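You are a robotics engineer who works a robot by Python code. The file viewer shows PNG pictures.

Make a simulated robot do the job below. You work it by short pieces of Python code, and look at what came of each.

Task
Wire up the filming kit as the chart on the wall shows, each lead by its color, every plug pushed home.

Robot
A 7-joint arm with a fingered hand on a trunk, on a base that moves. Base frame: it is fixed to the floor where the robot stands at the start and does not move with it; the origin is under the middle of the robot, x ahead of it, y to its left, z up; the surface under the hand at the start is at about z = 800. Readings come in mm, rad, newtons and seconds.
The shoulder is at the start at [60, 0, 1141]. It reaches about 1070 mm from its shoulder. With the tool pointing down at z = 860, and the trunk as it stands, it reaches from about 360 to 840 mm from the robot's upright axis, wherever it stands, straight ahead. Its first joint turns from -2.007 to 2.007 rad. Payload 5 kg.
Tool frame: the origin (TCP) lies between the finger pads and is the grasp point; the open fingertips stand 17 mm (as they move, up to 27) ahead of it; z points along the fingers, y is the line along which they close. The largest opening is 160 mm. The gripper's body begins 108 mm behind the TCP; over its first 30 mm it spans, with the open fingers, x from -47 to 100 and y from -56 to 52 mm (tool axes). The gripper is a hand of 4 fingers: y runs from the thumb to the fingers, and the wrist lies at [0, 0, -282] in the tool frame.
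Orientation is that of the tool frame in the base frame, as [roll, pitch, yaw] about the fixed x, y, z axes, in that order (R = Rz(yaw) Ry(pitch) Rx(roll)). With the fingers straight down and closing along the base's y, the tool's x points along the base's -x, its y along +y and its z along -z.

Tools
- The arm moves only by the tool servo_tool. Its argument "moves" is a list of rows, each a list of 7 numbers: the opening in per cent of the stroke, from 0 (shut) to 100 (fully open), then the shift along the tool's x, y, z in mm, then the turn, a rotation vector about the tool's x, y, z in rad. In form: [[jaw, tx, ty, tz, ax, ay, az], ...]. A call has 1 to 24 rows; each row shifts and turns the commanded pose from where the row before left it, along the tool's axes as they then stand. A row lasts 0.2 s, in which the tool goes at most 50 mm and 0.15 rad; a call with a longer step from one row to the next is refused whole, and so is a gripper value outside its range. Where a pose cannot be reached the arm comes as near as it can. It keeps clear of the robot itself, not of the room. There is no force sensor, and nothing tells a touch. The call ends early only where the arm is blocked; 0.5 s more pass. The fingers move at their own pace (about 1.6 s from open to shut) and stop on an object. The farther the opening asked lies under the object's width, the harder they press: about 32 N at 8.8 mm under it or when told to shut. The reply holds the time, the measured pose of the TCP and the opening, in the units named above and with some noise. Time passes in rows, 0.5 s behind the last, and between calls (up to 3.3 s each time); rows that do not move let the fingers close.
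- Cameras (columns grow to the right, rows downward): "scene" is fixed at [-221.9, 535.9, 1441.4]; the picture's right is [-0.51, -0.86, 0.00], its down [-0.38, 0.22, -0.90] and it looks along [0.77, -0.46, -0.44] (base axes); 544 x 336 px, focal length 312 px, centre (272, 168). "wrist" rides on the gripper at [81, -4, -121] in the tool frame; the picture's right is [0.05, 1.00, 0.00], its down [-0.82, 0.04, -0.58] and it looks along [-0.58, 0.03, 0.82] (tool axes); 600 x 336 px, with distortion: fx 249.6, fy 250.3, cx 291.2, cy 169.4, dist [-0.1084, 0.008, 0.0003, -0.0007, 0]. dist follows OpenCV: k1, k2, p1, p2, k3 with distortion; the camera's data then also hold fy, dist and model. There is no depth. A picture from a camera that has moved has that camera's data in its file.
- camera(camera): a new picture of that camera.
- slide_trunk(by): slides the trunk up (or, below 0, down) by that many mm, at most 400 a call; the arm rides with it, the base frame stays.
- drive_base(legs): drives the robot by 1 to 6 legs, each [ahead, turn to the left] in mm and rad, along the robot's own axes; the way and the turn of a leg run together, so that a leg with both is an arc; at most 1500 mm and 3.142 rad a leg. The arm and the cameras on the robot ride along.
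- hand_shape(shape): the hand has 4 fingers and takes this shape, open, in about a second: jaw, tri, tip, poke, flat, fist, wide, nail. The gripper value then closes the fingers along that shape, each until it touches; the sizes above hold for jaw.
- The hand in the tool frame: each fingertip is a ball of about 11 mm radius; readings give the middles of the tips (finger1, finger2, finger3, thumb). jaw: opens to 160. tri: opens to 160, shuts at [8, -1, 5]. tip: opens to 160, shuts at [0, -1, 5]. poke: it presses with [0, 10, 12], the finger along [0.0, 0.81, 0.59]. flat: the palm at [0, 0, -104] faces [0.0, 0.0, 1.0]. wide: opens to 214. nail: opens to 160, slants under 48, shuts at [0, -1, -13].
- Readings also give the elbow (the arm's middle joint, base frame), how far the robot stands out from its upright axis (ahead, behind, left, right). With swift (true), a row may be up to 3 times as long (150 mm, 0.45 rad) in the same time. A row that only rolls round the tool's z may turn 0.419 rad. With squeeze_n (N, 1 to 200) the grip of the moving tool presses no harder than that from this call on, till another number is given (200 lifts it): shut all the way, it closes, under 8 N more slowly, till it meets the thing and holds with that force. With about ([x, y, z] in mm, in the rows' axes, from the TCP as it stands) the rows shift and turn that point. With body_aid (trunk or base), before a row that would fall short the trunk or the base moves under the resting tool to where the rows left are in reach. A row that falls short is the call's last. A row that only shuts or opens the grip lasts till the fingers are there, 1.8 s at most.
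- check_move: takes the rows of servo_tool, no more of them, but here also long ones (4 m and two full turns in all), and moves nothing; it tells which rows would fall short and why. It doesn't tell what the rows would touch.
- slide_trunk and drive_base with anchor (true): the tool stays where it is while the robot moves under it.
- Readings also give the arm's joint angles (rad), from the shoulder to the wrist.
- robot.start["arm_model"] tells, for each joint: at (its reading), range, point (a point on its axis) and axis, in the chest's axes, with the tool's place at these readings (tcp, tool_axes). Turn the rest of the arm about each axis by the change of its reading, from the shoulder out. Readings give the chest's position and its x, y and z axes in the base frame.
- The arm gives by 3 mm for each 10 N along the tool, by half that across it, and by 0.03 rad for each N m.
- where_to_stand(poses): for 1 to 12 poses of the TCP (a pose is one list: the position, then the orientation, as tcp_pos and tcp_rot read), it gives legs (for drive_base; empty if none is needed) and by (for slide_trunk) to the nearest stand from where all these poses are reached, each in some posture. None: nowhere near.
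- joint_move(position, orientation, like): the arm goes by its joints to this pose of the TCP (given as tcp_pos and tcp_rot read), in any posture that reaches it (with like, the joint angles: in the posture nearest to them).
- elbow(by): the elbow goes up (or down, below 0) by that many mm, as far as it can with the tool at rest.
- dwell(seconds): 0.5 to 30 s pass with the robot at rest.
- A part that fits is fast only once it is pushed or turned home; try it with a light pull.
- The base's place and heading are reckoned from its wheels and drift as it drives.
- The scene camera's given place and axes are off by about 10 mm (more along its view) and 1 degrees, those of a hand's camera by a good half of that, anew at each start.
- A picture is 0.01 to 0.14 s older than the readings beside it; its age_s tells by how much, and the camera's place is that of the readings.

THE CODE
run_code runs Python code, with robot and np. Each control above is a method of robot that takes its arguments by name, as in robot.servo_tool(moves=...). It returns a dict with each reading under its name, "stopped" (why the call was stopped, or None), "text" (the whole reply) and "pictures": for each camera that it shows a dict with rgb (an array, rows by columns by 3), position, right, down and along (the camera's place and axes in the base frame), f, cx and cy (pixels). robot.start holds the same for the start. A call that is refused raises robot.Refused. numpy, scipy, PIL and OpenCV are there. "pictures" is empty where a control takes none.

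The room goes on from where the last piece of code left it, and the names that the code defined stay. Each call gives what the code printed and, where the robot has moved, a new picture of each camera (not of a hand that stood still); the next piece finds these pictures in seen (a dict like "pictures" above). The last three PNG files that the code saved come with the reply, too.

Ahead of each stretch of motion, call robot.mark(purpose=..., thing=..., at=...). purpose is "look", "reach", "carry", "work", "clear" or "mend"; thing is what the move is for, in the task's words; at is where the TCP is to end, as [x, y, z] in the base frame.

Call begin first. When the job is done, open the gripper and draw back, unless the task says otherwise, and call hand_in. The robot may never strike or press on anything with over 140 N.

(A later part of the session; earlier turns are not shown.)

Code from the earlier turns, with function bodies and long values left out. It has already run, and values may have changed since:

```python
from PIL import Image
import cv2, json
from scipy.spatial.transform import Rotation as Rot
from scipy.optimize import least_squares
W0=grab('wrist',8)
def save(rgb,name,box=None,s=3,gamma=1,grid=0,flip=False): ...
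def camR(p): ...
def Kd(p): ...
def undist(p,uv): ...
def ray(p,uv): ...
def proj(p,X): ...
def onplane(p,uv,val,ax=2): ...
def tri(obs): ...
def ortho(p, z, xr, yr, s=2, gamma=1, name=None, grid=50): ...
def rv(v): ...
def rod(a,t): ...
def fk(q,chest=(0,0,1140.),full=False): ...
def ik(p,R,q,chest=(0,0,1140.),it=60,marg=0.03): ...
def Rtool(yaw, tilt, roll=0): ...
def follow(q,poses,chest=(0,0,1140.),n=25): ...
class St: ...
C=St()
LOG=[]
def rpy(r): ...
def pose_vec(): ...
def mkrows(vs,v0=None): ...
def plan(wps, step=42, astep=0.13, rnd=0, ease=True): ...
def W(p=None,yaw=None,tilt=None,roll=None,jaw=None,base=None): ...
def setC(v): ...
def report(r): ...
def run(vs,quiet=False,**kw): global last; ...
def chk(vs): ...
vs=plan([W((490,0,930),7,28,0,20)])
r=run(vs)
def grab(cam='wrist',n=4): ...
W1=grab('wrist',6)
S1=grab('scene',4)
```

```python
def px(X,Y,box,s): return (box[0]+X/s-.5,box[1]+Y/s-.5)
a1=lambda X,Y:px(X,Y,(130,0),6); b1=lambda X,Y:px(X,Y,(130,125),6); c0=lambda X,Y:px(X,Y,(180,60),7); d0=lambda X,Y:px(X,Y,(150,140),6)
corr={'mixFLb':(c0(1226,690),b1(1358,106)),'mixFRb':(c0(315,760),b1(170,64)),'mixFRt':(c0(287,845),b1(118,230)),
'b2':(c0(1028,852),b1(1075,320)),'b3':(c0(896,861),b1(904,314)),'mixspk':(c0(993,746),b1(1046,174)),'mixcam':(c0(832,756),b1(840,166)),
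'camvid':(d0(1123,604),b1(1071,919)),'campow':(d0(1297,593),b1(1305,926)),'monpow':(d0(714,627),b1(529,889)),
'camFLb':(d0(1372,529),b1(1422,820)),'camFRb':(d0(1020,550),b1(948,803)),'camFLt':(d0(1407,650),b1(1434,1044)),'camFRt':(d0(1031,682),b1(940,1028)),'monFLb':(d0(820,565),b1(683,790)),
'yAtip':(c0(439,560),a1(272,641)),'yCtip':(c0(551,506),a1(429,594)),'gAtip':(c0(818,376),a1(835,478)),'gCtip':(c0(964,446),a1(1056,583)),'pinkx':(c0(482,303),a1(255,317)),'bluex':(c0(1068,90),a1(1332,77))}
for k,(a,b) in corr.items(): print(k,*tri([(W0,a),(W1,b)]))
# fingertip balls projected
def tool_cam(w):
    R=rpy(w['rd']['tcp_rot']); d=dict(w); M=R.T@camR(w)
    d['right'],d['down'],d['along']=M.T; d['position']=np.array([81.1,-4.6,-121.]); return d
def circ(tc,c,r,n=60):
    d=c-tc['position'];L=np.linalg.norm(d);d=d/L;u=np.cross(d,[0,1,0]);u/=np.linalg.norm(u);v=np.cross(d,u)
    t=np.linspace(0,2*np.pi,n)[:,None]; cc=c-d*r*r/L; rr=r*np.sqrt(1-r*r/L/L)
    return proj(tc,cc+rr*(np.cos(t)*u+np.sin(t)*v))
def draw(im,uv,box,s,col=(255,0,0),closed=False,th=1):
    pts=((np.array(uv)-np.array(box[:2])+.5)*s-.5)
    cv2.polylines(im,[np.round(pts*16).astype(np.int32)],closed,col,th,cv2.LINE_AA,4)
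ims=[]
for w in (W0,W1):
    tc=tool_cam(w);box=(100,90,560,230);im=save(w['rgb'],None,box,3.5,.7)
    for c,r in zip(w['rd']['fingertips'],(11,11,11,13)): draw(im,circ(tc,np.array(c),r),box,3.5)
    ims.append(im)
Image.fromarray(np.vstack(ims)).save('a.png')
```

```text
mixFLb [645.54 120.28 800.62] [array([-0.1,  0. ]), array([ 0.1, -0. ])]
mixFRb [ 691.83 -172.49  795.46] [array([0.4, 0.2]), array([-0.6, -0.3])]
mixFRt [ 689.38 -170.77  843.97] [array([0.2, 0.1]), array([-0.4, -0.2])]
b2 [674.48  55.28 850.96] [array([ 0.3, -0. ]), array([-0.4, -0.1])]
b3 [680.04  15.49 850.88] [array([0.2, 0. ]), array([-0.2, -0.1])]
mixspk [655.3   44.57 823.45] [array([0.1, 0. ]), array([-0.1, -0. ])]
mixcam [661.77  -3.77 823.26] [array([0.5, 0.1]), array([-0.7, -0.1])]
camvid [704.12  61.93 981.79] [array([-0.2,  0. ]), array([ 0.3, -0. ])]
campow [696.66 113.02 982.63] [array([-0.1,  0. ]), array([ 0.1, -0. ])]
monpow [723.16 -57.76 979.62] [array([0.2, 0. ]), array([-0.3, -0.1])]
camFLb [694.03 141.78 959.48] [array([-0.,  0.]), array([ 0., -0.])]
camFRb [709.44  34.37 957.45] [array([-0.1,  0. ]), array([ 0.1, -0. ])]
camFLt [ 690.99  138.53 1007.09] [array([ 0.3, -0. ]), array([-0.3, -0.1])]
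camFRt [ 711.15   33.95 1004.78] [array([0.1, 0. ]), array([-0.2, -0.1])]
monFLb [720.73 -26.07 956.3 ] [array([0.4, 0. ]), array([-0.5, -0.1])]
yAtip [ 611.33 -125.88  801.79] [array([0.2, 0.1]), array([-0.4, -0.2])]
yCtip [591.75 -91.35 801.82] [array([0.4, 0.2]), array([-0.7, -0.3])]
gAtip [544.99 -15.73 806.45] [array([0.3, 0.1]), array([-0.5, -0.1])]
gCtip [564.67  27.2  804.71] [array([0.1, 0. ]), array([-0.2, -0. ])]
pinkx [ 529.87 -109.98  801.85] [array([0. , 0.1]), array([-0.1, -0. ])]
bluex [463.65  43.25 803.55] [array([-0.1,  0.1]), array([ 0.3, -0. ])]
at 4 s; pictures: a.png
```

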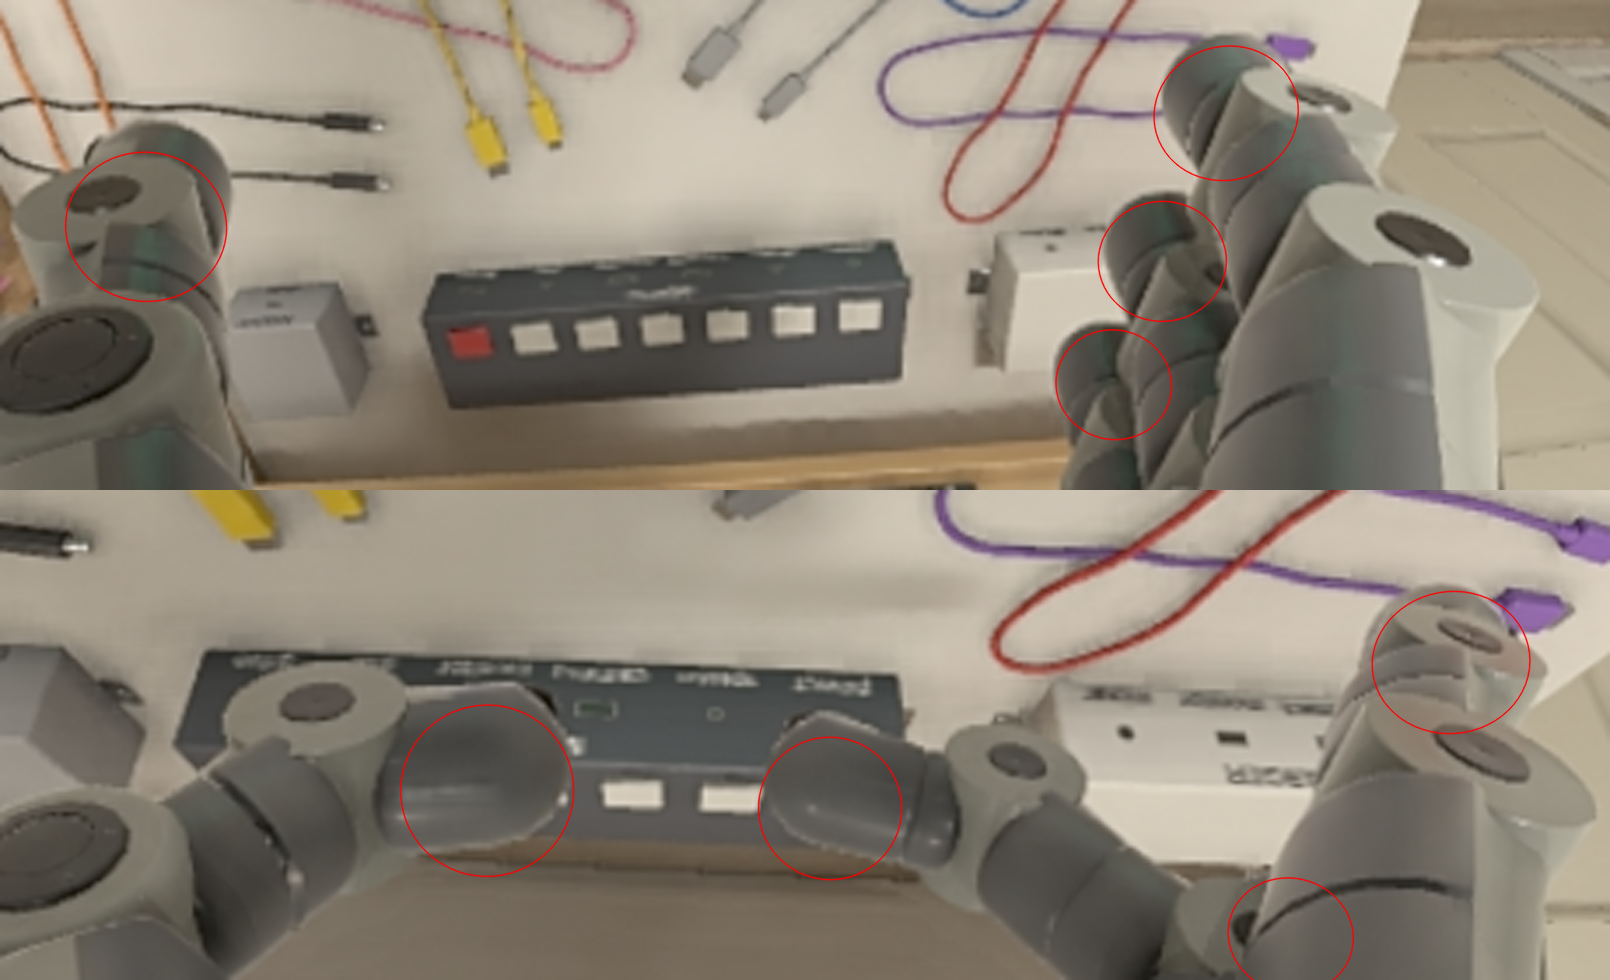

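```python
M0=Rot.from_matrix((rpy(W0['rd']['tcp_rot']).T@camR(W0)+rpy(W1['rd']['tcp_rot']).T@camR(W1))/2).as_matrix()
MNT=np.zeros(6)  # rotation (camera axes, rad), translation (camera axes, mm)
def fix(w,m=None,d=None):
    m=MNT if m is None else m
    R=camR(w); o={k:w[k] for k in('f','fy','cx','cy','dist','rgb','cmd','rd') if k in w}
    R2=R@rv(m[:3]); p=w['position']+R@m[3:6]
    if d is not None: R2=rv(d[:3])@R2; p=p+d[3:]
    o['position']=p;o['right'],o['down'],o['along']=R2.T; return o
VIEWS={'W0':W0,'W1':W1}
OBS=[]
for k,(a,b) in corr.items(): OBS+=[(k,'W0',a),(k,'W1',b)]
SAMEZ=[['mixFLb','mixFRb'],['camFLb','camFRb','monFLb'],['campow','camvid','monpow'],['b2','b3'],['mixspk','mixcam'],['yAtip','gAtip'],['yCtip','gCtip'],['camFLt','camFRt']]
VERT=[('mixFRb','mixFRt'),('camFLb','camFLt'),('camFRb','camFRt')]
def BA(verbose=True):
    global MNT,PTS,DV
    names=sorted({o[0] for o in OBS}); names=[n for n in names if sum(o[0]==n for o in OBS)>1]
    vn=list(VIEWS)
    X0=np.array([tri([(fix(VIEWS[v]),uv) for k,v,uv in OBS if k==n])[0] for n in names])
    ob={v:[(names.index(k),uv) for k,vv,uv in OBS if vv==v and k in names] for v in vn}
    def res(x):
        m=x[:6];dv=x[6:6+6*len(vn)].reshape(-1,6);X=x[6+6*len(vn):].reshape(-1,3)
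        r=[m[:3]/.012,m[3:]/4,(dv[:,:3]/.001).ravel(),(dv[:,3:]/.5).ravel()]
        for j,v in enumerate(vn):
            if ob[v]: r.append(((proj(fix(VIEWS[v],m,dv[j]),X[[i for i,_ in ob[v]]])-np.array([u for _,u in ob[v]]))/.3).ravel())
        for g in SAMEZ:
            z=np.array([X[names.index(n),2] for n in g if n in names]); r.append((z-z.mean())/.2)
        for a,b in VERT: r.append((X[names.index(a),:2]-X[names.index(b),:2])/.7)
        return np.concatenate(r)
    s=least_squares(res,np.r_[MNT,np.zeros(6*len(vn)),X0.ravel()],loss='soft_l1',x_scale='jac')
    x=s.x;MNT=x[:6];DV=dict(zip(vn,x[6:6+6*len(vn)].reshape(-1,6)));PTS=dict(zip(names,x[6+6*len(vn):].reshape(-1,3)))
    sd=np.sqrt(np.diag(np.linalg.inv(s.jac.T@s.jac)))[:6]
    print('mount deg',np.degrees(MNT[:3]),'+-',np.degrees(sd[:3]),'mm',MNT[3:],'+-',sd[3:],'cost',s.cost)
    if verbose:
        for v in vn: print(v,DV[v][:3]*1000,DV[v][3:])
        for n in names: print(n,PTS[n],[tuple(np.round(proj(fix(VIEWS[v],MNT,DV[v]),PTS[n])-uv,1).tolist()) for k,v,uv in OBS if k==n])
BA()
ortho(fix(W1),806,(500,630),(-170,60),7,name='a.png',grid=10);
```

```text
mount deg [-0.25  0.03 -1.11] +- [0.39 0.22 0.2 ] mm [ 0.23 -0.29 -1.52] +- [3.98 3.5  3.82] cost 15.159761287772813
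W0 [0.08 0.05 0.04] [0.01 0.15 0.01]
W1 [-0.1  -0.09 -0.04] [-0.01 -0.15 -0.01]
b2 [674.11  56.27 852.1 ] [(0.2, -0.1), (-0.1, 0.1)]
b3 [680.87  16.44 852.13] [(-0.1, 0.1), (0.0, -0.1)]
bluex [463.87  41.14 802.05] [(0.0, -0.0), (-0.0, 0.0)]
camFLb [691.22 143.99 959.55] [(-0.3, -0.4), (0.0, -0.1)]
camFLt [ 690.73  143.25 1006.97] [(0.6, 0.4), (-0.1, -0.3)]
camFRb [709.14  37.07 959.4 ] [(-0.2, 0.2), (0.2, 0.1)]
camFRt [ 709.44   37.22 1006.95] [(0.2, -0.2), (-0.2, 0.1)]
campow [695.17 116.13 983.21] [(-0.1, 0.0), (0.1, 0.0)]
camvid [703.14  64.81 983.22] [(-0.4, 0.0), (0.2, -0.0)]
gAtip [547.21 -16.89 805.5 ] [(0.3, 0.2), (-0.1, -0.1)]
gCtip [565.72  26.28 804.2 ] [(0.0, 0.0), (-0.0, -0.0)]
mixFLb [644.1  119.56 801.09] [(-0.5, -0.1), (0.2, 0.2)]
mixFRb [ 693.01 -171.62  801.13] [(0.1, -0.2), (0.1, 0.0)]
mixFRt [ 692.87 -170.91  847.96] [(-0.4, 0.2), (0.0, -0.1)]
mixcam [663.01  -3.12 824.51] [(0.4, 0.1), (-0.2, -0.1)]
mixspk [655.29  44.76 824.49] [(-0.2, -0.1), (0.1, 0.1)]
monFLb [720.3  -23.16 959.43] [(0.3, 0.0), (-0.2, 0.1)]
monpow [723.   -54.64 983.21] [(0.1, 0.0), (-0.1, 0.0)]
pinkx [ 532.37 -112.55  803.  ] [(-0.3, -0.2), (0.1, 0.1)]
yAtip [ 612.99 -126.61  805.47] [(-0.0, -0.1), (0.0, 0.1)]
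yCtip [593.65 -92.26 804.19] [(0.3, 0.0), (-0.1, -0.0)]
at 4 s; pictures: a.png
```

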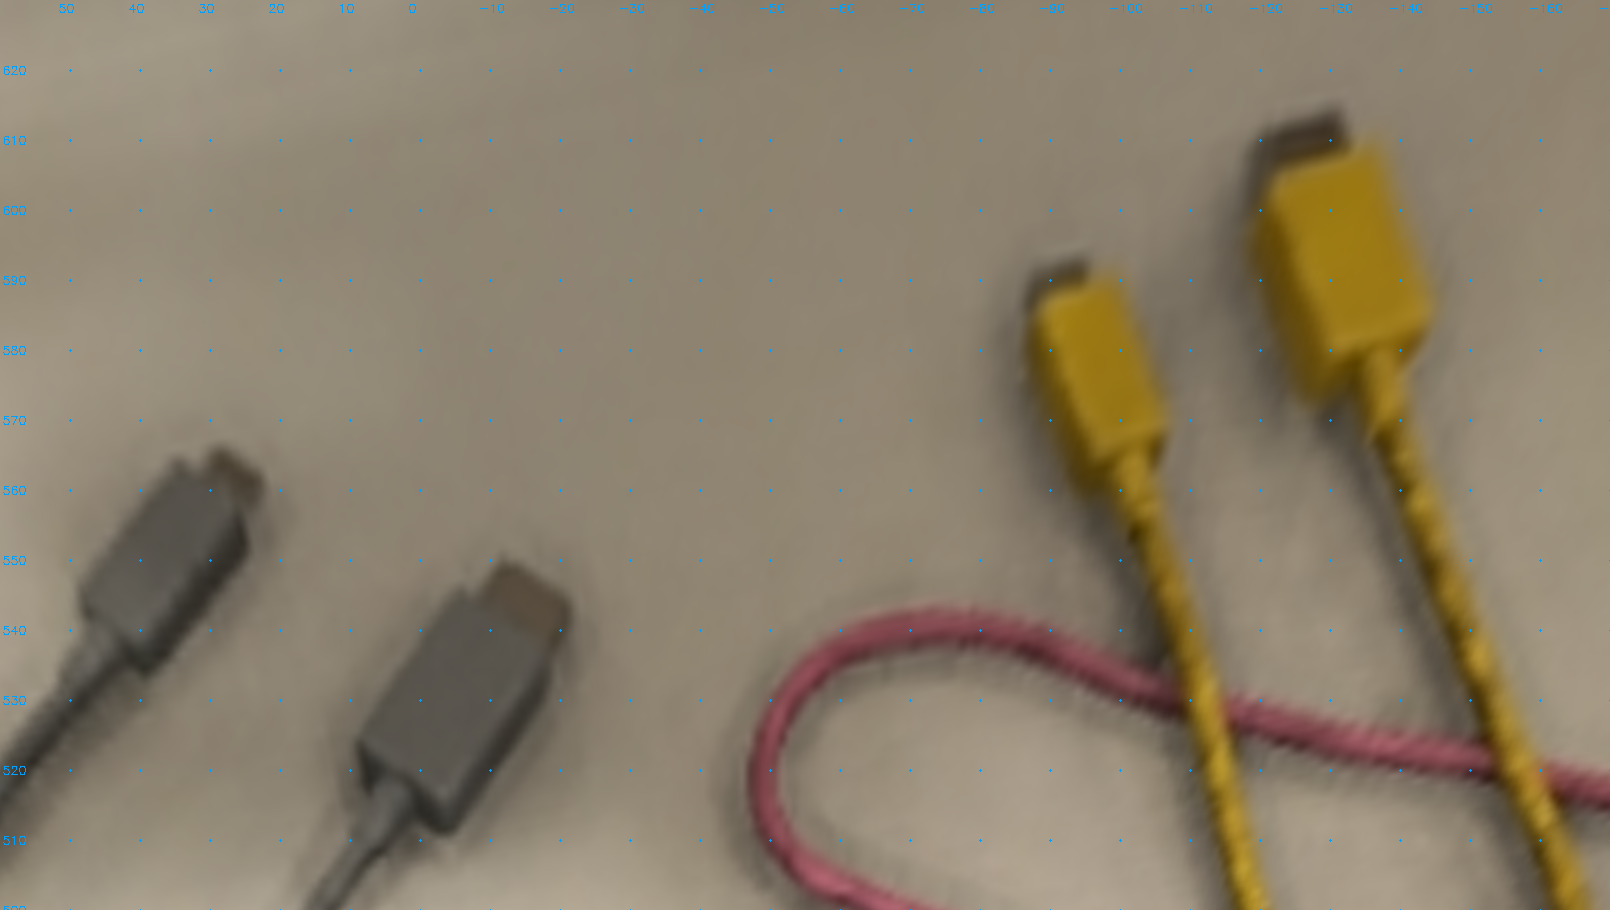

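```python
YAW=9.5; U=np.array([np.cos(np.radians(YAW)),np.sin(np.radians(YAW)),0]); V=np.array([-U[1],U[0],0]); Z=np.array([0,0,1.])
def hd(a): return np.array([np.cos(np.radians(a)),np.sin(np.radians(a)),0])
PIN=np.array([0,-1,7.])
def WP(P,yaw,tilt=25,roll=0,jaw=None):
    return W(np.array(P,float)-Rtool(yaw,tilt,roll)@PIN,yaw,tilt,roll,jaw)
g=np.array([591,-131,812.])-6*hd(16)
w=WP(g+[0,0,28],16,25,0,14)
vs=plan([WP(g+[-25,15,70],15,25,0,14),w],rnd=40)
chk(vs)
robot.mark(purpose='reach',thing='yellow lead, wide plug',at=list(w[:3].round()))
r=robot.hand_shape(shape='tip'); print(r['fingertips'])
r=run(vs); print(r['fingertips'],r['joint angles'])
W2=grab('wrist',6)
print(W2['position']-(C.p+Rtool(C.yaw,C.tilt)@[81.1,-4.6,-121]))
save(W2['rgb'],'a.png',(190,60,400,220),7,.7,10);
```

```text
every row is in reach
fingertips at the last pose, as now bent (base frame): [[519.0, -26.0, 845.0], [570.0, -111.0, 860.0], [571.0, -11.0, 870.0], [584.0, -162.0, 861.0]]
[[29.8, 122.7, -13.2], [0.2, 87.8, 7.1], [-29.7, 122.8, -14.0], [0.5, -90.4, 4.8]]
t 6.9 tcp [581.8, -132.1, 846.7] err [-0.31  0.41  0.36] roterr(mrad) [0. 0. 1.] w 65.0 stop None
[[29.9, 122.2, -11.7], [0.5, 34.9, 5.4], [-29.8, 121.9, -11.9], [-0.2, -53.1, 4.2]] [0.833, 0.641, 0.508, 2.147, -0.079, 0.099, -2.283]
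[-1.37  0.68  0.67]
at 8 s; pictures: scene, wrist, a.png
```

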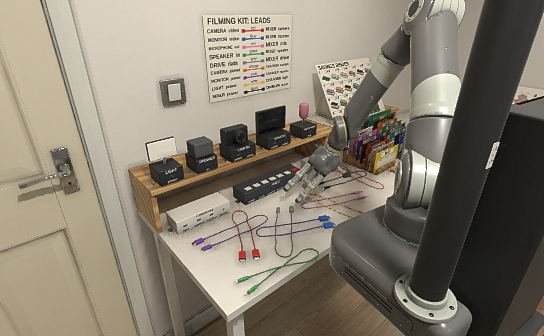

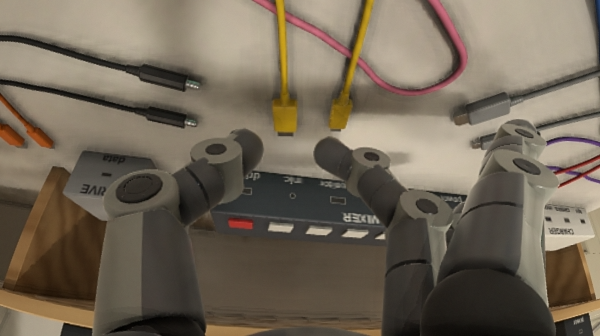

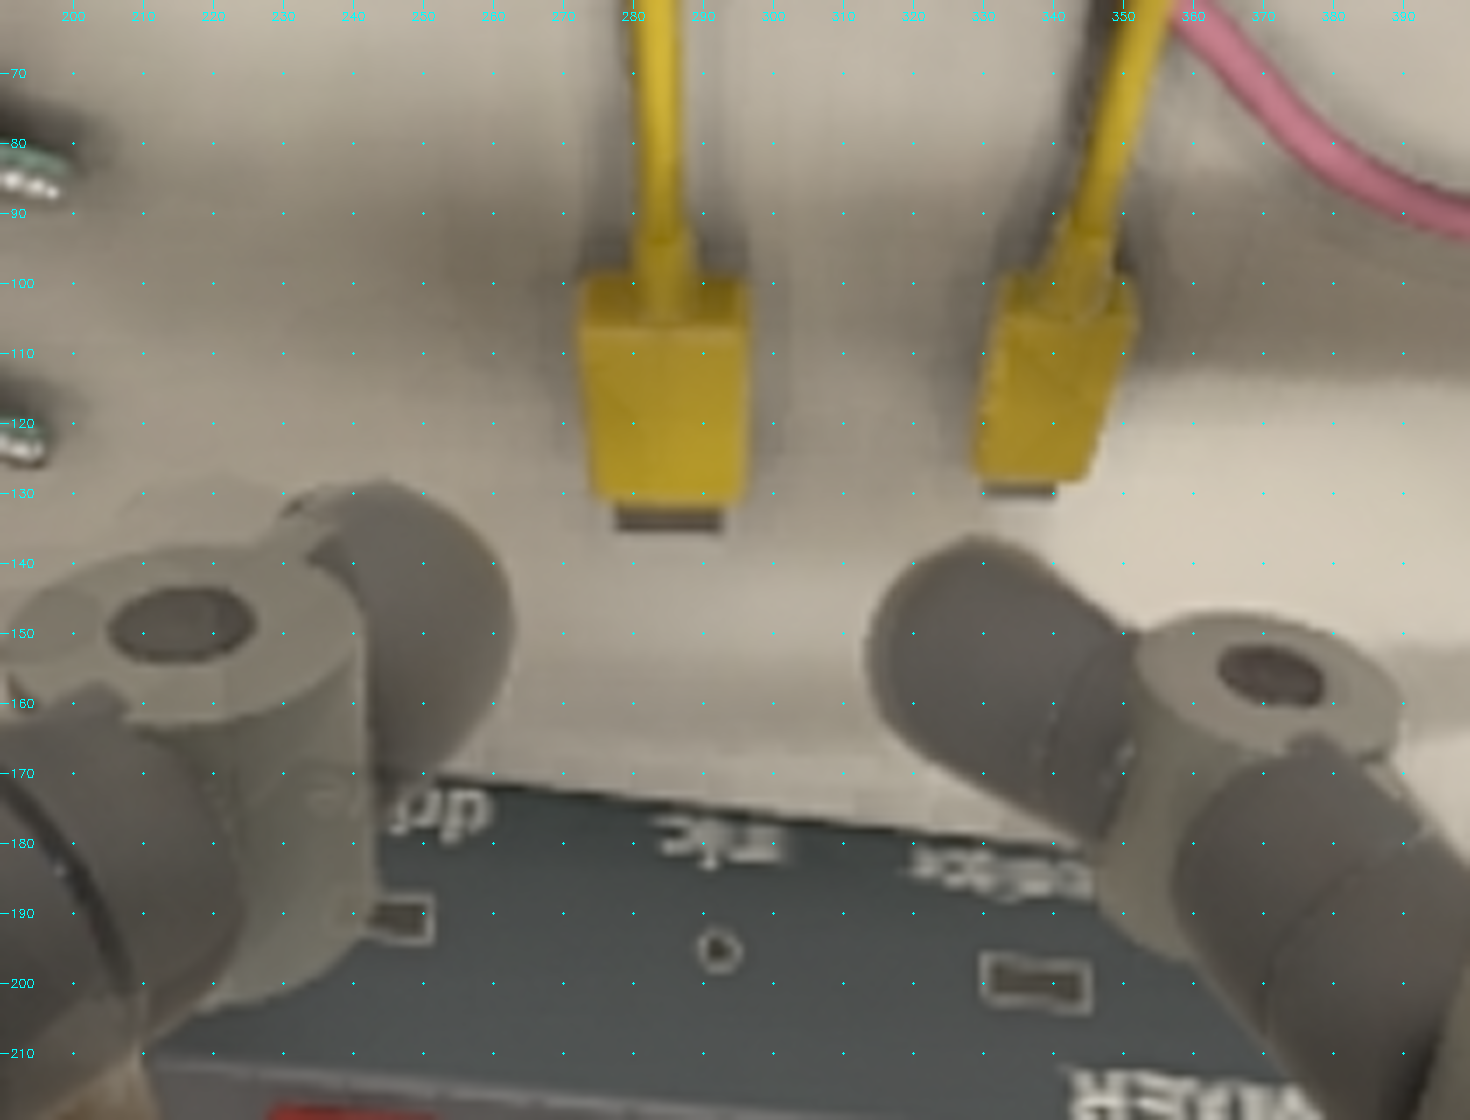

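```python
def read(t=0.5):
    global last
    last=robot.dwell(seconds=t); return last
print([np.abs(f.astype(float)-W2['all'][-1]).mean().round(2) for f in W2['all']])
r=read(); report(r); print(r['fingertips'])
W2=grab('wrist',6); print(W2['position']-(C.p+Rtool(C.yaw,C.tilt)@[81.1,-4.6,-121]))
from scipy.ndimage import map_coordinates, gaussian_filter
def Rplug(yaw,pitch,roll): return rv([0,0,np.radians(yaw)])@rv([0,-np.radians(pitch),0])@rv([np.radians(roll),0,0])
def boxedges(x0,x1,w,h):
    # returns list (a,b,n1,n2)
    E=[];X=(x0,x1)
    for sy in(-1,1):
        for sz in(-1,1): E.append(((x0,sy*w/2,sz*h/2),(x1,sy*w/2,sz*h/2),(0,sy,0),(0,0,sz)))
    for x,sx in((x0,-1),(x1,1)):
        for sz in(-1,1): E.append(((x,-w/2,sz*h/2),(x,w/2,sz*h/2),(sx,0,0),(0,0,sz)))
        for sy in(-1,1): E.append(((x,sy*w/2,-h/2),(x,sy*w/2,h/2),(sx,0,0),(0,sy,0)))
    return [tuple(np.array(e,float) for e in ee) for ee in E]
def hitbox(o,P,x0,x1,w,h):
    lo=np.array([x0,-w/2,-h/2]);hi=np.array([x1,w/2,h/2]);d=P-o
    with np.errstate(all='ignore'):
        t1=(lo-o)/d;t2=(hi-o)/d
    tn=np.minimum(t1,t2).max(-1);tf=np.maximum(t1,t2).min(-1)
    return (tn<tf)&(tn<1-1e-3)
def drawplug(im,cam,pos,R,D,box,s,col=(255,0,255)):
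    o=R.T@(cam['position']-pos)
    for bi,bx in enumerate(((-D['L'],0,D['W'],D['H']),(0,D['l'],D['w'],D['h']))):
        for a,b,n1,n2 in boxedges(*bx):
            if (o-a)@n1>0 or (o-a)@n2>0:
                Pm=a+(b-a)*np.linspace(0,1,14)[:,None]
                if bi: Pm=Pm[~hitbox(o,Pm,-D['L'],0,D['W'],D['H'])]
                if len(Pm)>1: draw(im,proj(cam,Pm@R.T+pos),box,s,col)
a2=lambda X,Y:px(X,Y,(190,60),7)
VIEWS['W2']=W2
OBS+=[('yAtip','W2',a2(669,531)),('yCtip','W2',a2(1019,497))]
# manual corners of wide plug in W2
cs={'rearTL':(a2(579,331),lambda D:(-D[0],-D[1]/2,D[2]/2)),'rearTR':(a2(750,331),lambda D:(-D[0],D[1]/2,D[2]/2)),'frTL':(a2(594,506),lambda D:(0,-D[1]/2,D[2]/2)),'frTR':(a2(745,506),lambda D:(0,D[1]/2,D[2]/2)),
'rearBL':(a2(582,275),lambda D:(-D[0],-D[1]/2,-D[2]/2)),'rearBR':(a2(746,275),lambda D:(-D[0],D[1]/2,-D[2]/2))}
BA(False)
cam=fix(W2,MNT,DV['W2'])
def res(x):
    R=Rplug(x[2],0,0);pos=np.array([x[0],x[1],800.7+x[5]/2])
    return np.concatenate([proj(cam,pos+R@np.array(f(x[3:])))-uv for uv,f in cs.values()])
s=least_squares(res,[603,-128,16,26,16,8]);print(s.x,s.fun)
x=s.x;pos=np.array([x[0],x[1],800.7+x[5]/2]);R=Rplug(x[2],0,0)
print('tip',R.T@(PTS['yAtip']-pos))
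DA=dict(L=x[3],W=x[4],H=x[5],l=9,w=12,h=4.5)
ims=[]
for v in('W0','W1','W2'):
    cam=fix(VIEWS[v],MNT,DV[v]);c=proj(cam,pos-8*R[:,0]);hw={'W0':14,'W1':20,'W2':28}[v];box=(int(c[0])-hw,int(c[1])-hw,int(c[0])+hw,int(c[1])+hw);sc=280/hw
    im=save(cam['rgb'],None,box,sc,.7);drawplug(im,cam,pos,R,DA,box,sc);ims.append(im)
Image.fromarray(np.hstack(ims)).save('a.png')
```

```text
[np.float64(9.99), np.float64(8.55), np.float64(5.8), np.float64(3.36), np.float64(1.18), np.float64(0.0)]
t 8.1 tcp [581.4, -132.0, 846.7] err [-0.71  0.51  0.36] roterr(mrad) [-0. -1. -2.] w 21.9 stop None
[[29.7, 124.3, -15.2], [0.1, 19.8, 6.0], [-30.0, 124.7, -14.3], [-0.3, -24.3, 3.5]]
[-1.37  0.68  0.77]
mount deg [-0.12 -0.12 -1.01] +- [0.29 0.18 0.18] mm [ 0.1  -0.94 -4.62] +- [3.87 3.17 3.96] cost 16.127342578076412
[ 601.32 -131.92   19.61   26.54   16.05    7.32] [-0.32 -0.23 -0.46  0.23  0.25 -0.26  0.06  0.23  0.11 -0.2   0.4   0.23]
tip [10.51 -0.75 -0.87]
at 8 s; pictures: scene, wrist, a.png
```

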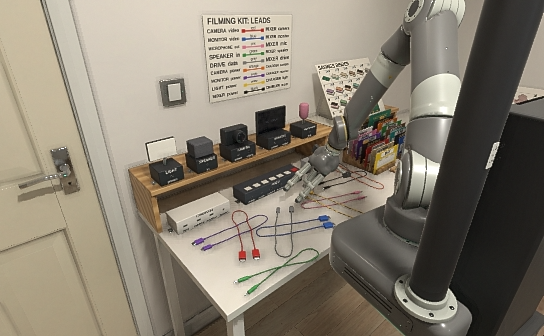

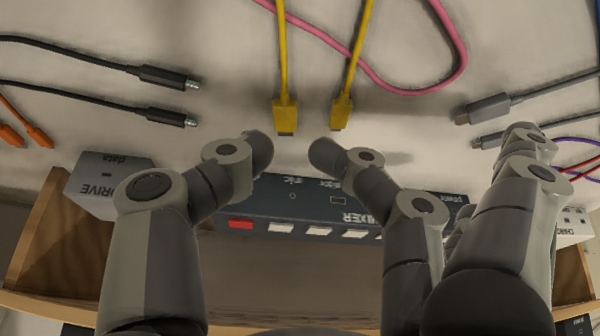

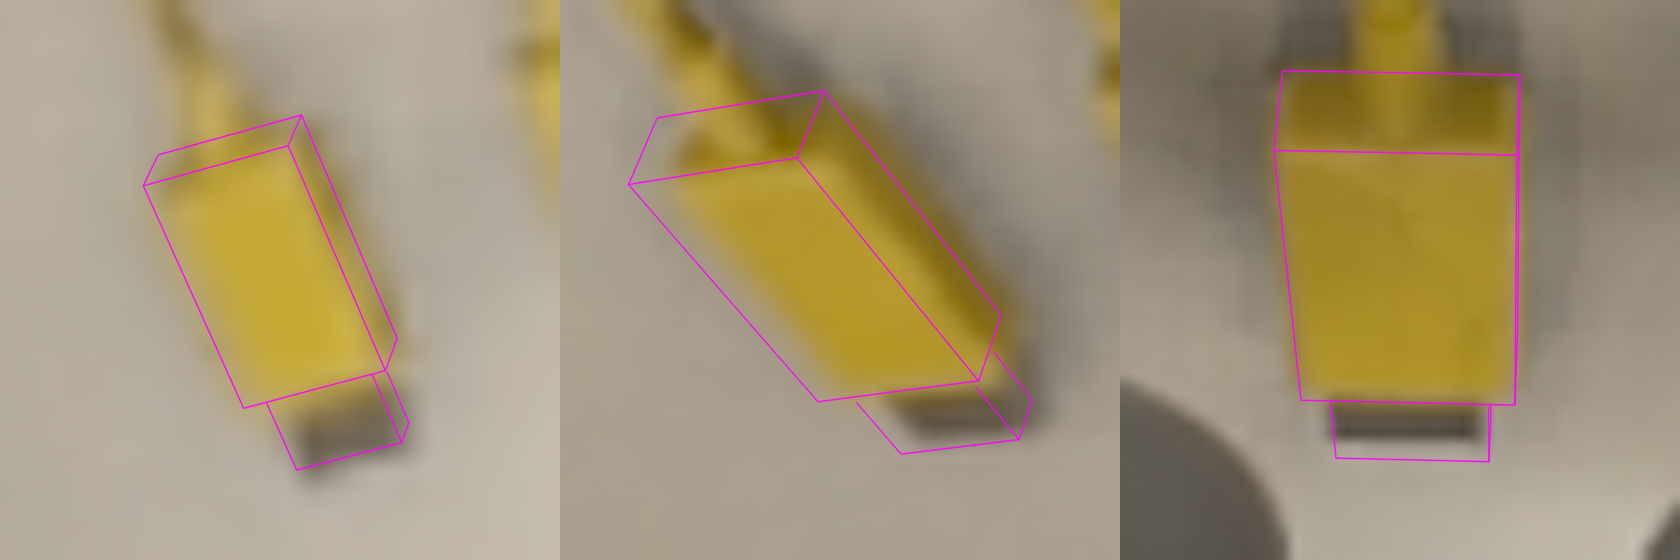

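```python
def gray(w): return w['rgb']@np.array([.299,.587,.114],np.float32)
def edge_search(img,uv,nrm,rng=3,sign=0,sig=.5):
    # img HxW or HxWx3 ; returns offset, strength
    t=np.arange(-rng-1.5,rng+1.501,.125); P=uv[:,None,:]+nrm[:,None,:]*t[None,:,None]
    chans=[img] if img.ndim==2 else [img[...,i] for i in range(img.shape[2])]
    from scipy.ndimage import gaussian_filter1d
    G=[gaussian_filter1d(map_coordinates(c,[P[...,1],P[...,0]],order=3,mode='nearest'),sig*8,axis=1,order=1)*8 for c in chans]
    g=G[0]*sign if sign else np.sqrt(sum(x*x for x in G))
    m=np.abs(t)<=rng; g=g[:,m];t=t[m];i=np.clip(g.argmax(1),1,len(t)-2);k=np.arange(len(i))
    a,b,c=g[k,i-1],g[k,i],g[k,i+1];d=np.clip(.5*(a-c)/(a-2*b+c-1e-9),-1,1)
    st=np.where((b>=a)&(b>=c),b,0)
    return t[i]+d*.125,st
T0=np.array([81.1,-4.6,-121.])
def toolcam(w,m):
    d=dict(w);d['right'],d['down'],d['along']=M0.T;d['position']=T0;return fix(d,m)
BALLS=[]
ims=[]
for v,lst in (('W0',[((0,90.1,6.8),11,(150,270)),((30,90.1,6.8),11,(160,290)),((-30,90.1,6.8),11,(160,270)),((0,-92,4.3),13,(275,385))]),('W2',[((0,20.3,6),11,(130,260)),((0,-24.6,3.8),13,(290,410))])):
    w=VIEWS[v];tc=toolcam(w,np.r_[MNT[:3],-.5,3.,0]);box=(100,90,480,210);im=save(w['rgb'],None,box,4.3,.7)
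    for c,r,(a0,a1_) in lst:
        c=np.array(c,float);uv=circ(tc,c,r,90);cc=uv.mean(0);ang=np.degrees(np.arctan2(*(uv-cc).T[::-1]))
        m=((ang-a0)%360)<(a1_-a0);uv=uv[m];n=(uv-cc)/np.linalg.norm(uv-cc,axis=1,keepdims=True)
        off,st=edge_search(gray(w),uv,n,4,1);e=uv+n*off[:,None];e=e[st>6];BALLS.append((v,c,r,e))
        for q in e: draw(im,[q,q+.05],box,4.3,(0,255,0),th=2)
    ims.append((im,v,box))
def ballres(m):
    out=[]
    for v,c,r,e in BALLS:
        tc=toolcam(VIEWS[v],m);d=ray(tc,e);a=c-tc['position'];out.append(np.linalg.norm(a-(d@a)[:,None]*d,axis=1)-r)
    return out
s=least_squares(lambda t:np.concatenate(ballres(np.r_[MNT[:3],t])),[0,3,0],loss='soft_l1',f_scale=.3);print(s.x,[ (b.mean().round(2),b.std().round(2)) for b in ballres(np.r_[MNT[:3],s.x])])
for im,v,box in ims:
    for vv,c,r,e in BALLS:
        if vv==v: draw(im,circ(toolcam(VIEWS[v],np.r_[MNT[:3],s.x]),c,r),box,4.3)
Image.fromarray(np.vstack([i[0] for i in ims])).save('a.png')
```

```text
[-0.26  3.06 -0.43] [(np.float64(-0.16), np.float64(0.17)), (np.float64(-0.14), np.float64(0.39)), (np.float64(-0.15), np.float64(0.28)), (np.float64(0.2), np.float64(0.43)), (np.float64(0.18), np.float64(0.29)), (np.float64(-0.07), np.float64(0.29))]
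at 8 s; pictures: a.png
```

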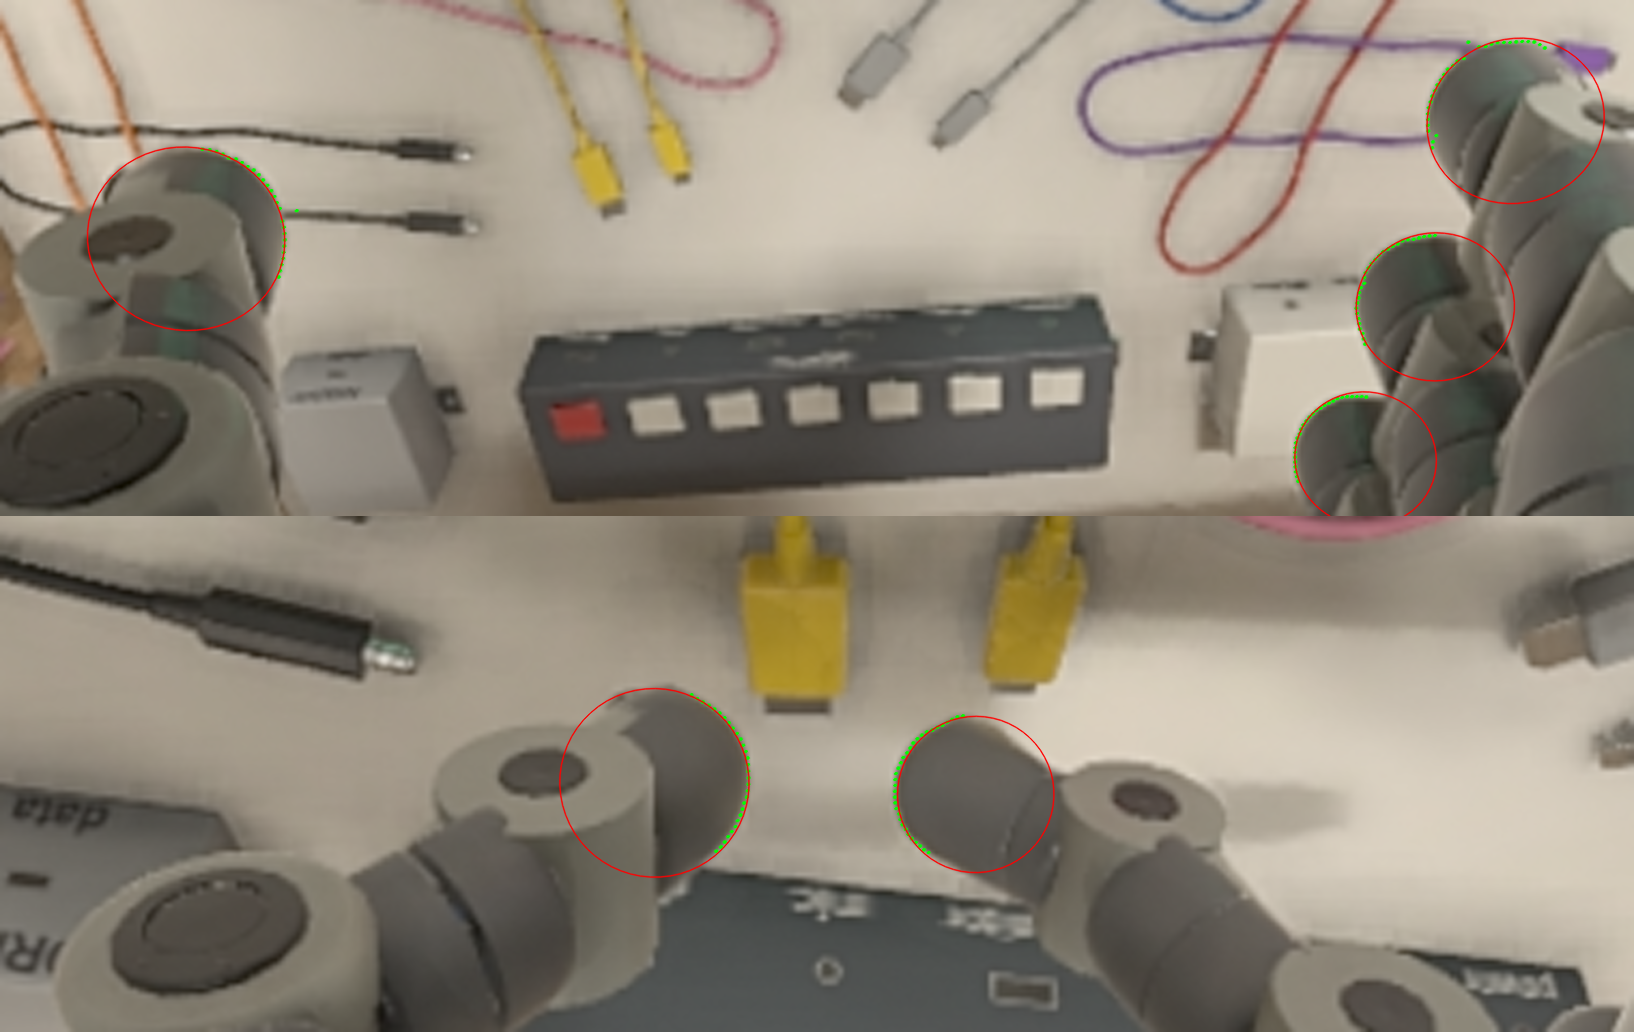

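```python
OBS+=[('mixmon','W2',a2(1036,983)),('mixmic','W2',a2(719,951)),('mixmon','W0',c0(687,768)),('mixmic','W0',c0(533,779))]
SAMEZ[4]+=['mixmon','mixmic']
OBS=[o for o in OBS if o[0] not in('yAtip','yCtip','gAtip','gCtip')]
SAMEZ=[g for g in SAMEZ if 'yAtip' not in g and 'yCtip' not in g]
OBS+=[('yAtip','W0',c0(439,560)),('yAtip','W1',a1(272,641)),('yAtip','W2',a2(669,531)),('yCtip','W0',c0(551,506)),('yCtip','W1',a1(429,594)),('yCtip','W2',a2(1019,497))]
COPL=[['mixFLb','mixFRb','mixFRt','mixspk','mixcam','mixmon','mixmic'],['camFLb','camFRb','camFLt','camFRt','campow','camvid','monpow','monFLb']]
def BA(verbose=True):
    global MNT,PTS,DV,YAWfit
    names=sorted({o[0] for o in OBS}); names=[n for n in names if sum(o[0]==n for o in OBS)>1]
    vn=list(VIEWS)
    X0=np.array([tri([(fix(VIEWS[v]),uv) for k,v,uv in OBS if k==n])[0] for n in names])
    ob={v:[(names.index(k),uv) for k,vv,uv in OBS if vv==v and k in names] for v in vn}
    def res(x):
        m=x[:6];dv=x[7:7+6*len(vn)].reshape(-1,6);X=x[7+6*len(vn):].reshape(-1,3)
        r=[m[:3]/.012,m[3:]/4,(dv[:,:3]/.0015).ravel(),(dv[:,3:]/.6).ravel()]
        r+=[b/.4/np.sqrt(len(b))*1.5 for b in ballres(m)]
        for j,v in enumerate(vn):
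            if ob[v]: r.append(((proj(fix(VIEWS[v],m,dv[j]),X[[i for i,_ in ob[v]]])-np.array([u for _,u in ob[v]]))/.3).ravel())
        for g in SAMEZ:
            z=np.array([X[names.index(n),2] for n in g if n in names]); r.append((z-z.mean())/.2)
        for g in COPL:
            z=np.array([X[names.index(n)]@hd(x[6]) for n in g if n in names]); r.append((z-z.mean())/.3)
        for a,b in VERT: r.append((X[names.index(a),:2]-X[names.index(b),:2])/.7)
        return np.concatenate(r)
    s=least_squares(res,np.r_[MNT,9.5,np.zeros(6*len(vn)),X0.ravel()],loss='soft_l1',x_scale='jac')
    x=s.x;MNT=x[:6];YAWfit=x[6];DV=dict(zip(vn,x[7:7+6*len(vn)].reshape(-1,6)));PTS=dict(zip(names,x[7+6*len(vn):].reshape(-1,3)))
    sd=np.sqrt(np.diag(np.linalg.inv(s.jac.T@s.jac)))[:6]
    print('mount deg',np.degrees(MNT[:3]),'+-',np.degrees(sd[:3]),'mm',MNT[3:],'+-',sd[3:],'cost',s.cost,'yaw',x[6])
    if verbose:
        for v in vn: print(v,DV[v][:3]*1000,DV[v][3:])
        for n in names: print(n,PTS[n],[tuple(np.round(proj(fix(VIEWS[v],MNT,DV[v]),PTS[n])-uv,1).tolist()) for k,v,uv in OBS if k==n])
MNT[3:]=s.x
BA()
def camv(v): return fix(VIEWS[v],MNT,DV[v])
def plugsamples(cam,pos,R,D,step=1.2):
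    # model-frame edge samples as (spec) : returns list of (box,edge idx,t)
    o=R.T@(cam['position']-pos);out=[]
    for bi,bx in enumerate(((-D['L'],0,D['W'],D['H']),(0,D['l'],D['w'],D['h']))):
        for ei,(a,b,n1,n2) in enumerate(boxedges(*bx)):
            d=(o-(a+b)/2);d/=np.linalg.norm(d);f1,f2=d@n1,d@n2
            if max(f1,f2)<=0: continue
            if min(f1,f2)>0 and min(f1,f2)<.25: continue
            if bi and abs(a[0])<1e-6 and abs(b[0])<1e-6: continue
            Ln=np.linalg.norm(b-a);n=max(int((Ln-2)/step),1);t=(np.arange(n)+.5)/n*(Ln-2)/Ln+1/Ln;Pm=a+(b-a)*t[:,None]
            ok=np.ones(n,bool)
            if bi: ok&=~hitbox(o,Pm,-D['L'],.8,D['W'],D['H']+.8)
            ok&=~hitbox(o,Pm,-D['L']-30,-D['L']-.01,7,7)
            if not bi: ok&=~hitbox(o,Pm,.01,D['l'],D['w'],D['h'])
            out+=[(bi,ei,tt) for tt in t[ok]]
    return out
def samplepts(S,D):
    E=[boxedges(-D['L'],0,D['W'],D['H']),boxedges(0,D['l'],D['w'],D['h'])]
    A=np.array([E[b][e][0] for b,e,t in S]);B=np.array([E[b][e][1] for b,e,t in S]);t=np.array([s[2] for s in S])[:,None]
    return A+(B-A)*t,(B-A)/np.linalg.norm(B-A,axis=1,keepdims=True)
def fitplug(cams,x0,D,free,prior=None,rngs=(2.5,1.5,1,1),mask=None,thr=4):
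    # x: dict x,y,z,yaw,pitch,roll
    P=dict(x0);P.update(D)
    def pr(P): return np.array([P['x'],P['y'],P['z']]),Rplug(P['yaw'],P['pitch'],P['roll'])
    for rng in rngs:
        pos,R=pr(P);M=[]
        for cam in cams:
            S=plugsamples(cam,pos,R,P);Pm,Tm=samplepts(S,P);uv=proj(cam,Pm@R.T+pos);tg=proj(cam,(Pm+.1*Tm)@R.T+pos)-uv;tg/=np.linalg.norm(tg,axis=1,keepdims=True);n=tg[:,::-1]*[1,-1]
            off,st=edge_search(gray(cam),uv,n,rng);ok=st>thr
            if mask is not None: ok&=mask(cam,Pm@R.T+pos)
            M.append((cam,[s for s,k in zip(S,ok) if k],(uv+n*off[:,None])[ok],n[ok],np.minimum(st[ok]/15,1)))
        def res(x):
            Q=dict(P);Q.update(zip(free,x));pos,R=pr(Q);r=[]
            for cam,S,e,n,wt in M: r.append(((proj(cam,samplepts(S,Q)[0]@R.T+pos)-e)*n).sum(1)*wt/.4)
            if prior: r.append(np.array(prior(Q)))
            return np.concatenate(r)
        s=least_squares(res,[P[k] for k in free],loss='soft_l1');P.update(zip(free,s.x))
    P['sd']=dict(zip(free,np.round(np.sqrt(np.diag(np.linalg.pinv(s.jac.T@s.jac))),2).tolist()));P['M']=M;P['rms']=np.sqrt(np.mean(s.fun**2))*.4
    P['pos'],P['R']=pr(P);return P
def showplug(P,cams,name='a.png',size=520,gam=.7,r=25):
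    ims=[]
    for i,cam in enumerate(cams):
        cen=P['pos']-8*P['R'][:,0];c=proj(cam,cen);hw=int(r*250/np.linalg.norm(cen-cam['position']));box=(int(c[0])-hw,int(c[1])-hw,int(c[0])+hw,int(c[1])+hw);sc=size/2/hw
        im=save(cam['rgb'],None,box,sc,gam);drawplug(im,cam,P['pos'],P['R'],P,box,sc)
        if 'M' in P:
            for q in P['M'][i][2]: draw(im,[q,q+.02],box,sc,(0,255,0),th=2)
        ims.append(cv2.resize(im,(size,size)))
    Image.fromarray(np.hstack(ims)).save(name)
def pp(P): print({k:round(float(v),2) for k,v in P.items() if np.isscalar(v)},P.get('sd'))
cams=[camv(v) for v in('W0','W1','W2')]
P=fitplug(cams,dict(x=602,y=-130,z=804.5,yaw=18,pitch=0,roll=0),dict(L=26,W=16,H=8,l=7.5,w=12,h=4.5),['x','y','z','yaw','pitch','roll','L','W','H','l','w'],prior=lambda Q:[Q['roll']/3,Q['pitch']/5])
pp(P);showplug(P,cams)
```

```text
mount deg [-0.01 -0.12 -1.13] +- [0.22 0.17 0.12] mm [-0.18  3.38 -0.44] +- [0.53 0.62 0.44] cost 23.85089633631536 yaw 9.52984874176065
W0 [ 0.25 -0.34 -0.03] [0.04 0.18 0.23]
W1 [ 0.03  0.46 -0.61] [ 0.03 -0.56 -0.42]
W2 [ 0.13 -0.05  0.56] [-0.08  0.26  0.14]
b2 [675.46  54.48 853.42] [(0.2, -0.1), (-0.1, 0.1)]
b3 [682.21  14.75 853.45] [(-0.0, 0.1), (0.0, -0.1)]
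bluex [465.42  39.77 804.79] [(0.3, -0.1), (-0.1, 0.0)]
camFLb [692.6  141.84 960.56] [(-0.3, -0.5), (0.0, 0.1)]
camFLt [ 692.55  141.31 1007.7 ] [(0.6, 0.4), (-0.1, -0.2)]
camFRb [710.38  35.42 960.45] [(-0.2, 0.1), (0.2, 0.2)]
camFRt [ 710.45   35.58 1007.72] [(0.2, -0.5), (-0.2, 0.1)]
campow [697.13 114.38 983.91] [(-0.1, 0.1), (0.1, -0.0)]
camvid [705.65  63.37 983.9 ] [(-0.3, 0.2), (0.2, -0.1)]
mixFLb [644.78 117.23 803.08] [(-0.5, -0.2), (0.2, 0.2)]
mixFRb [ 693.45 -172.86  803.1 ] [(0.2, -0.3), (0.1, 0.1)]
mixFRt [ 693.33 -172.01  849.85] [(-0.4, 0.1), (0.0, -0.1)]
mixcam [665.18  -4.68 825.38] [(0.5, 0.3), (-0.2, -0.1)]
mixmic [680.86 -98.19 825.38] [(-0.0, -0.1), (0.1, 0.2)]
mixmon [673.06 -51.47 825.34] [(0.1, 0.0), (-0.5, 0.2)]
mixspk [657.2   43.13 825.39] [(-0.1, 0.0), (0.1, -0.1)]
monFLb [720.58 -24.63 960.53] [(0.4, -0.4), (-0.2, 0.1)]
monpow [725.69 -56.04 983.91] [(0.1, 0.3), (-0.0, -0.1)]
pinkx [ 534.05 -113.87  804.69] [(-0.3, -0.1), (0.1, 0.1)]
yAtip [ 614.52 -128.08  806.67] [(0.0, -0.2), (0.1, -0.1), (-0.1, 0.1)]
yCtip [595.9  -93.91 805.17] [(0.3, 0.2), (-0.2, -0.0), (0.0, -0.0)]
{'x': 607.43, 'y': -129.33, 'z': 805.1, 'yaw': 22.52, 'pitch': 6.02, 'roll': 3.5, 'L': 28.3, 'W': 15.64, 'H': 7.42, 'l': 1.14, 'w': 13.08, 'h': 4.5, 'rms': 0.29} {'x': 0.34, 'y': 0.18, 'z': 0.33, 'yaw': 0.67, 'pitch': 1.25, 'roll': 1.13, 'L': 0.43, 'W': 0.18, 'H': 0.35, 'l': 0.0, 'w': 0.0}
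at 8 s; pictures: a.png
```

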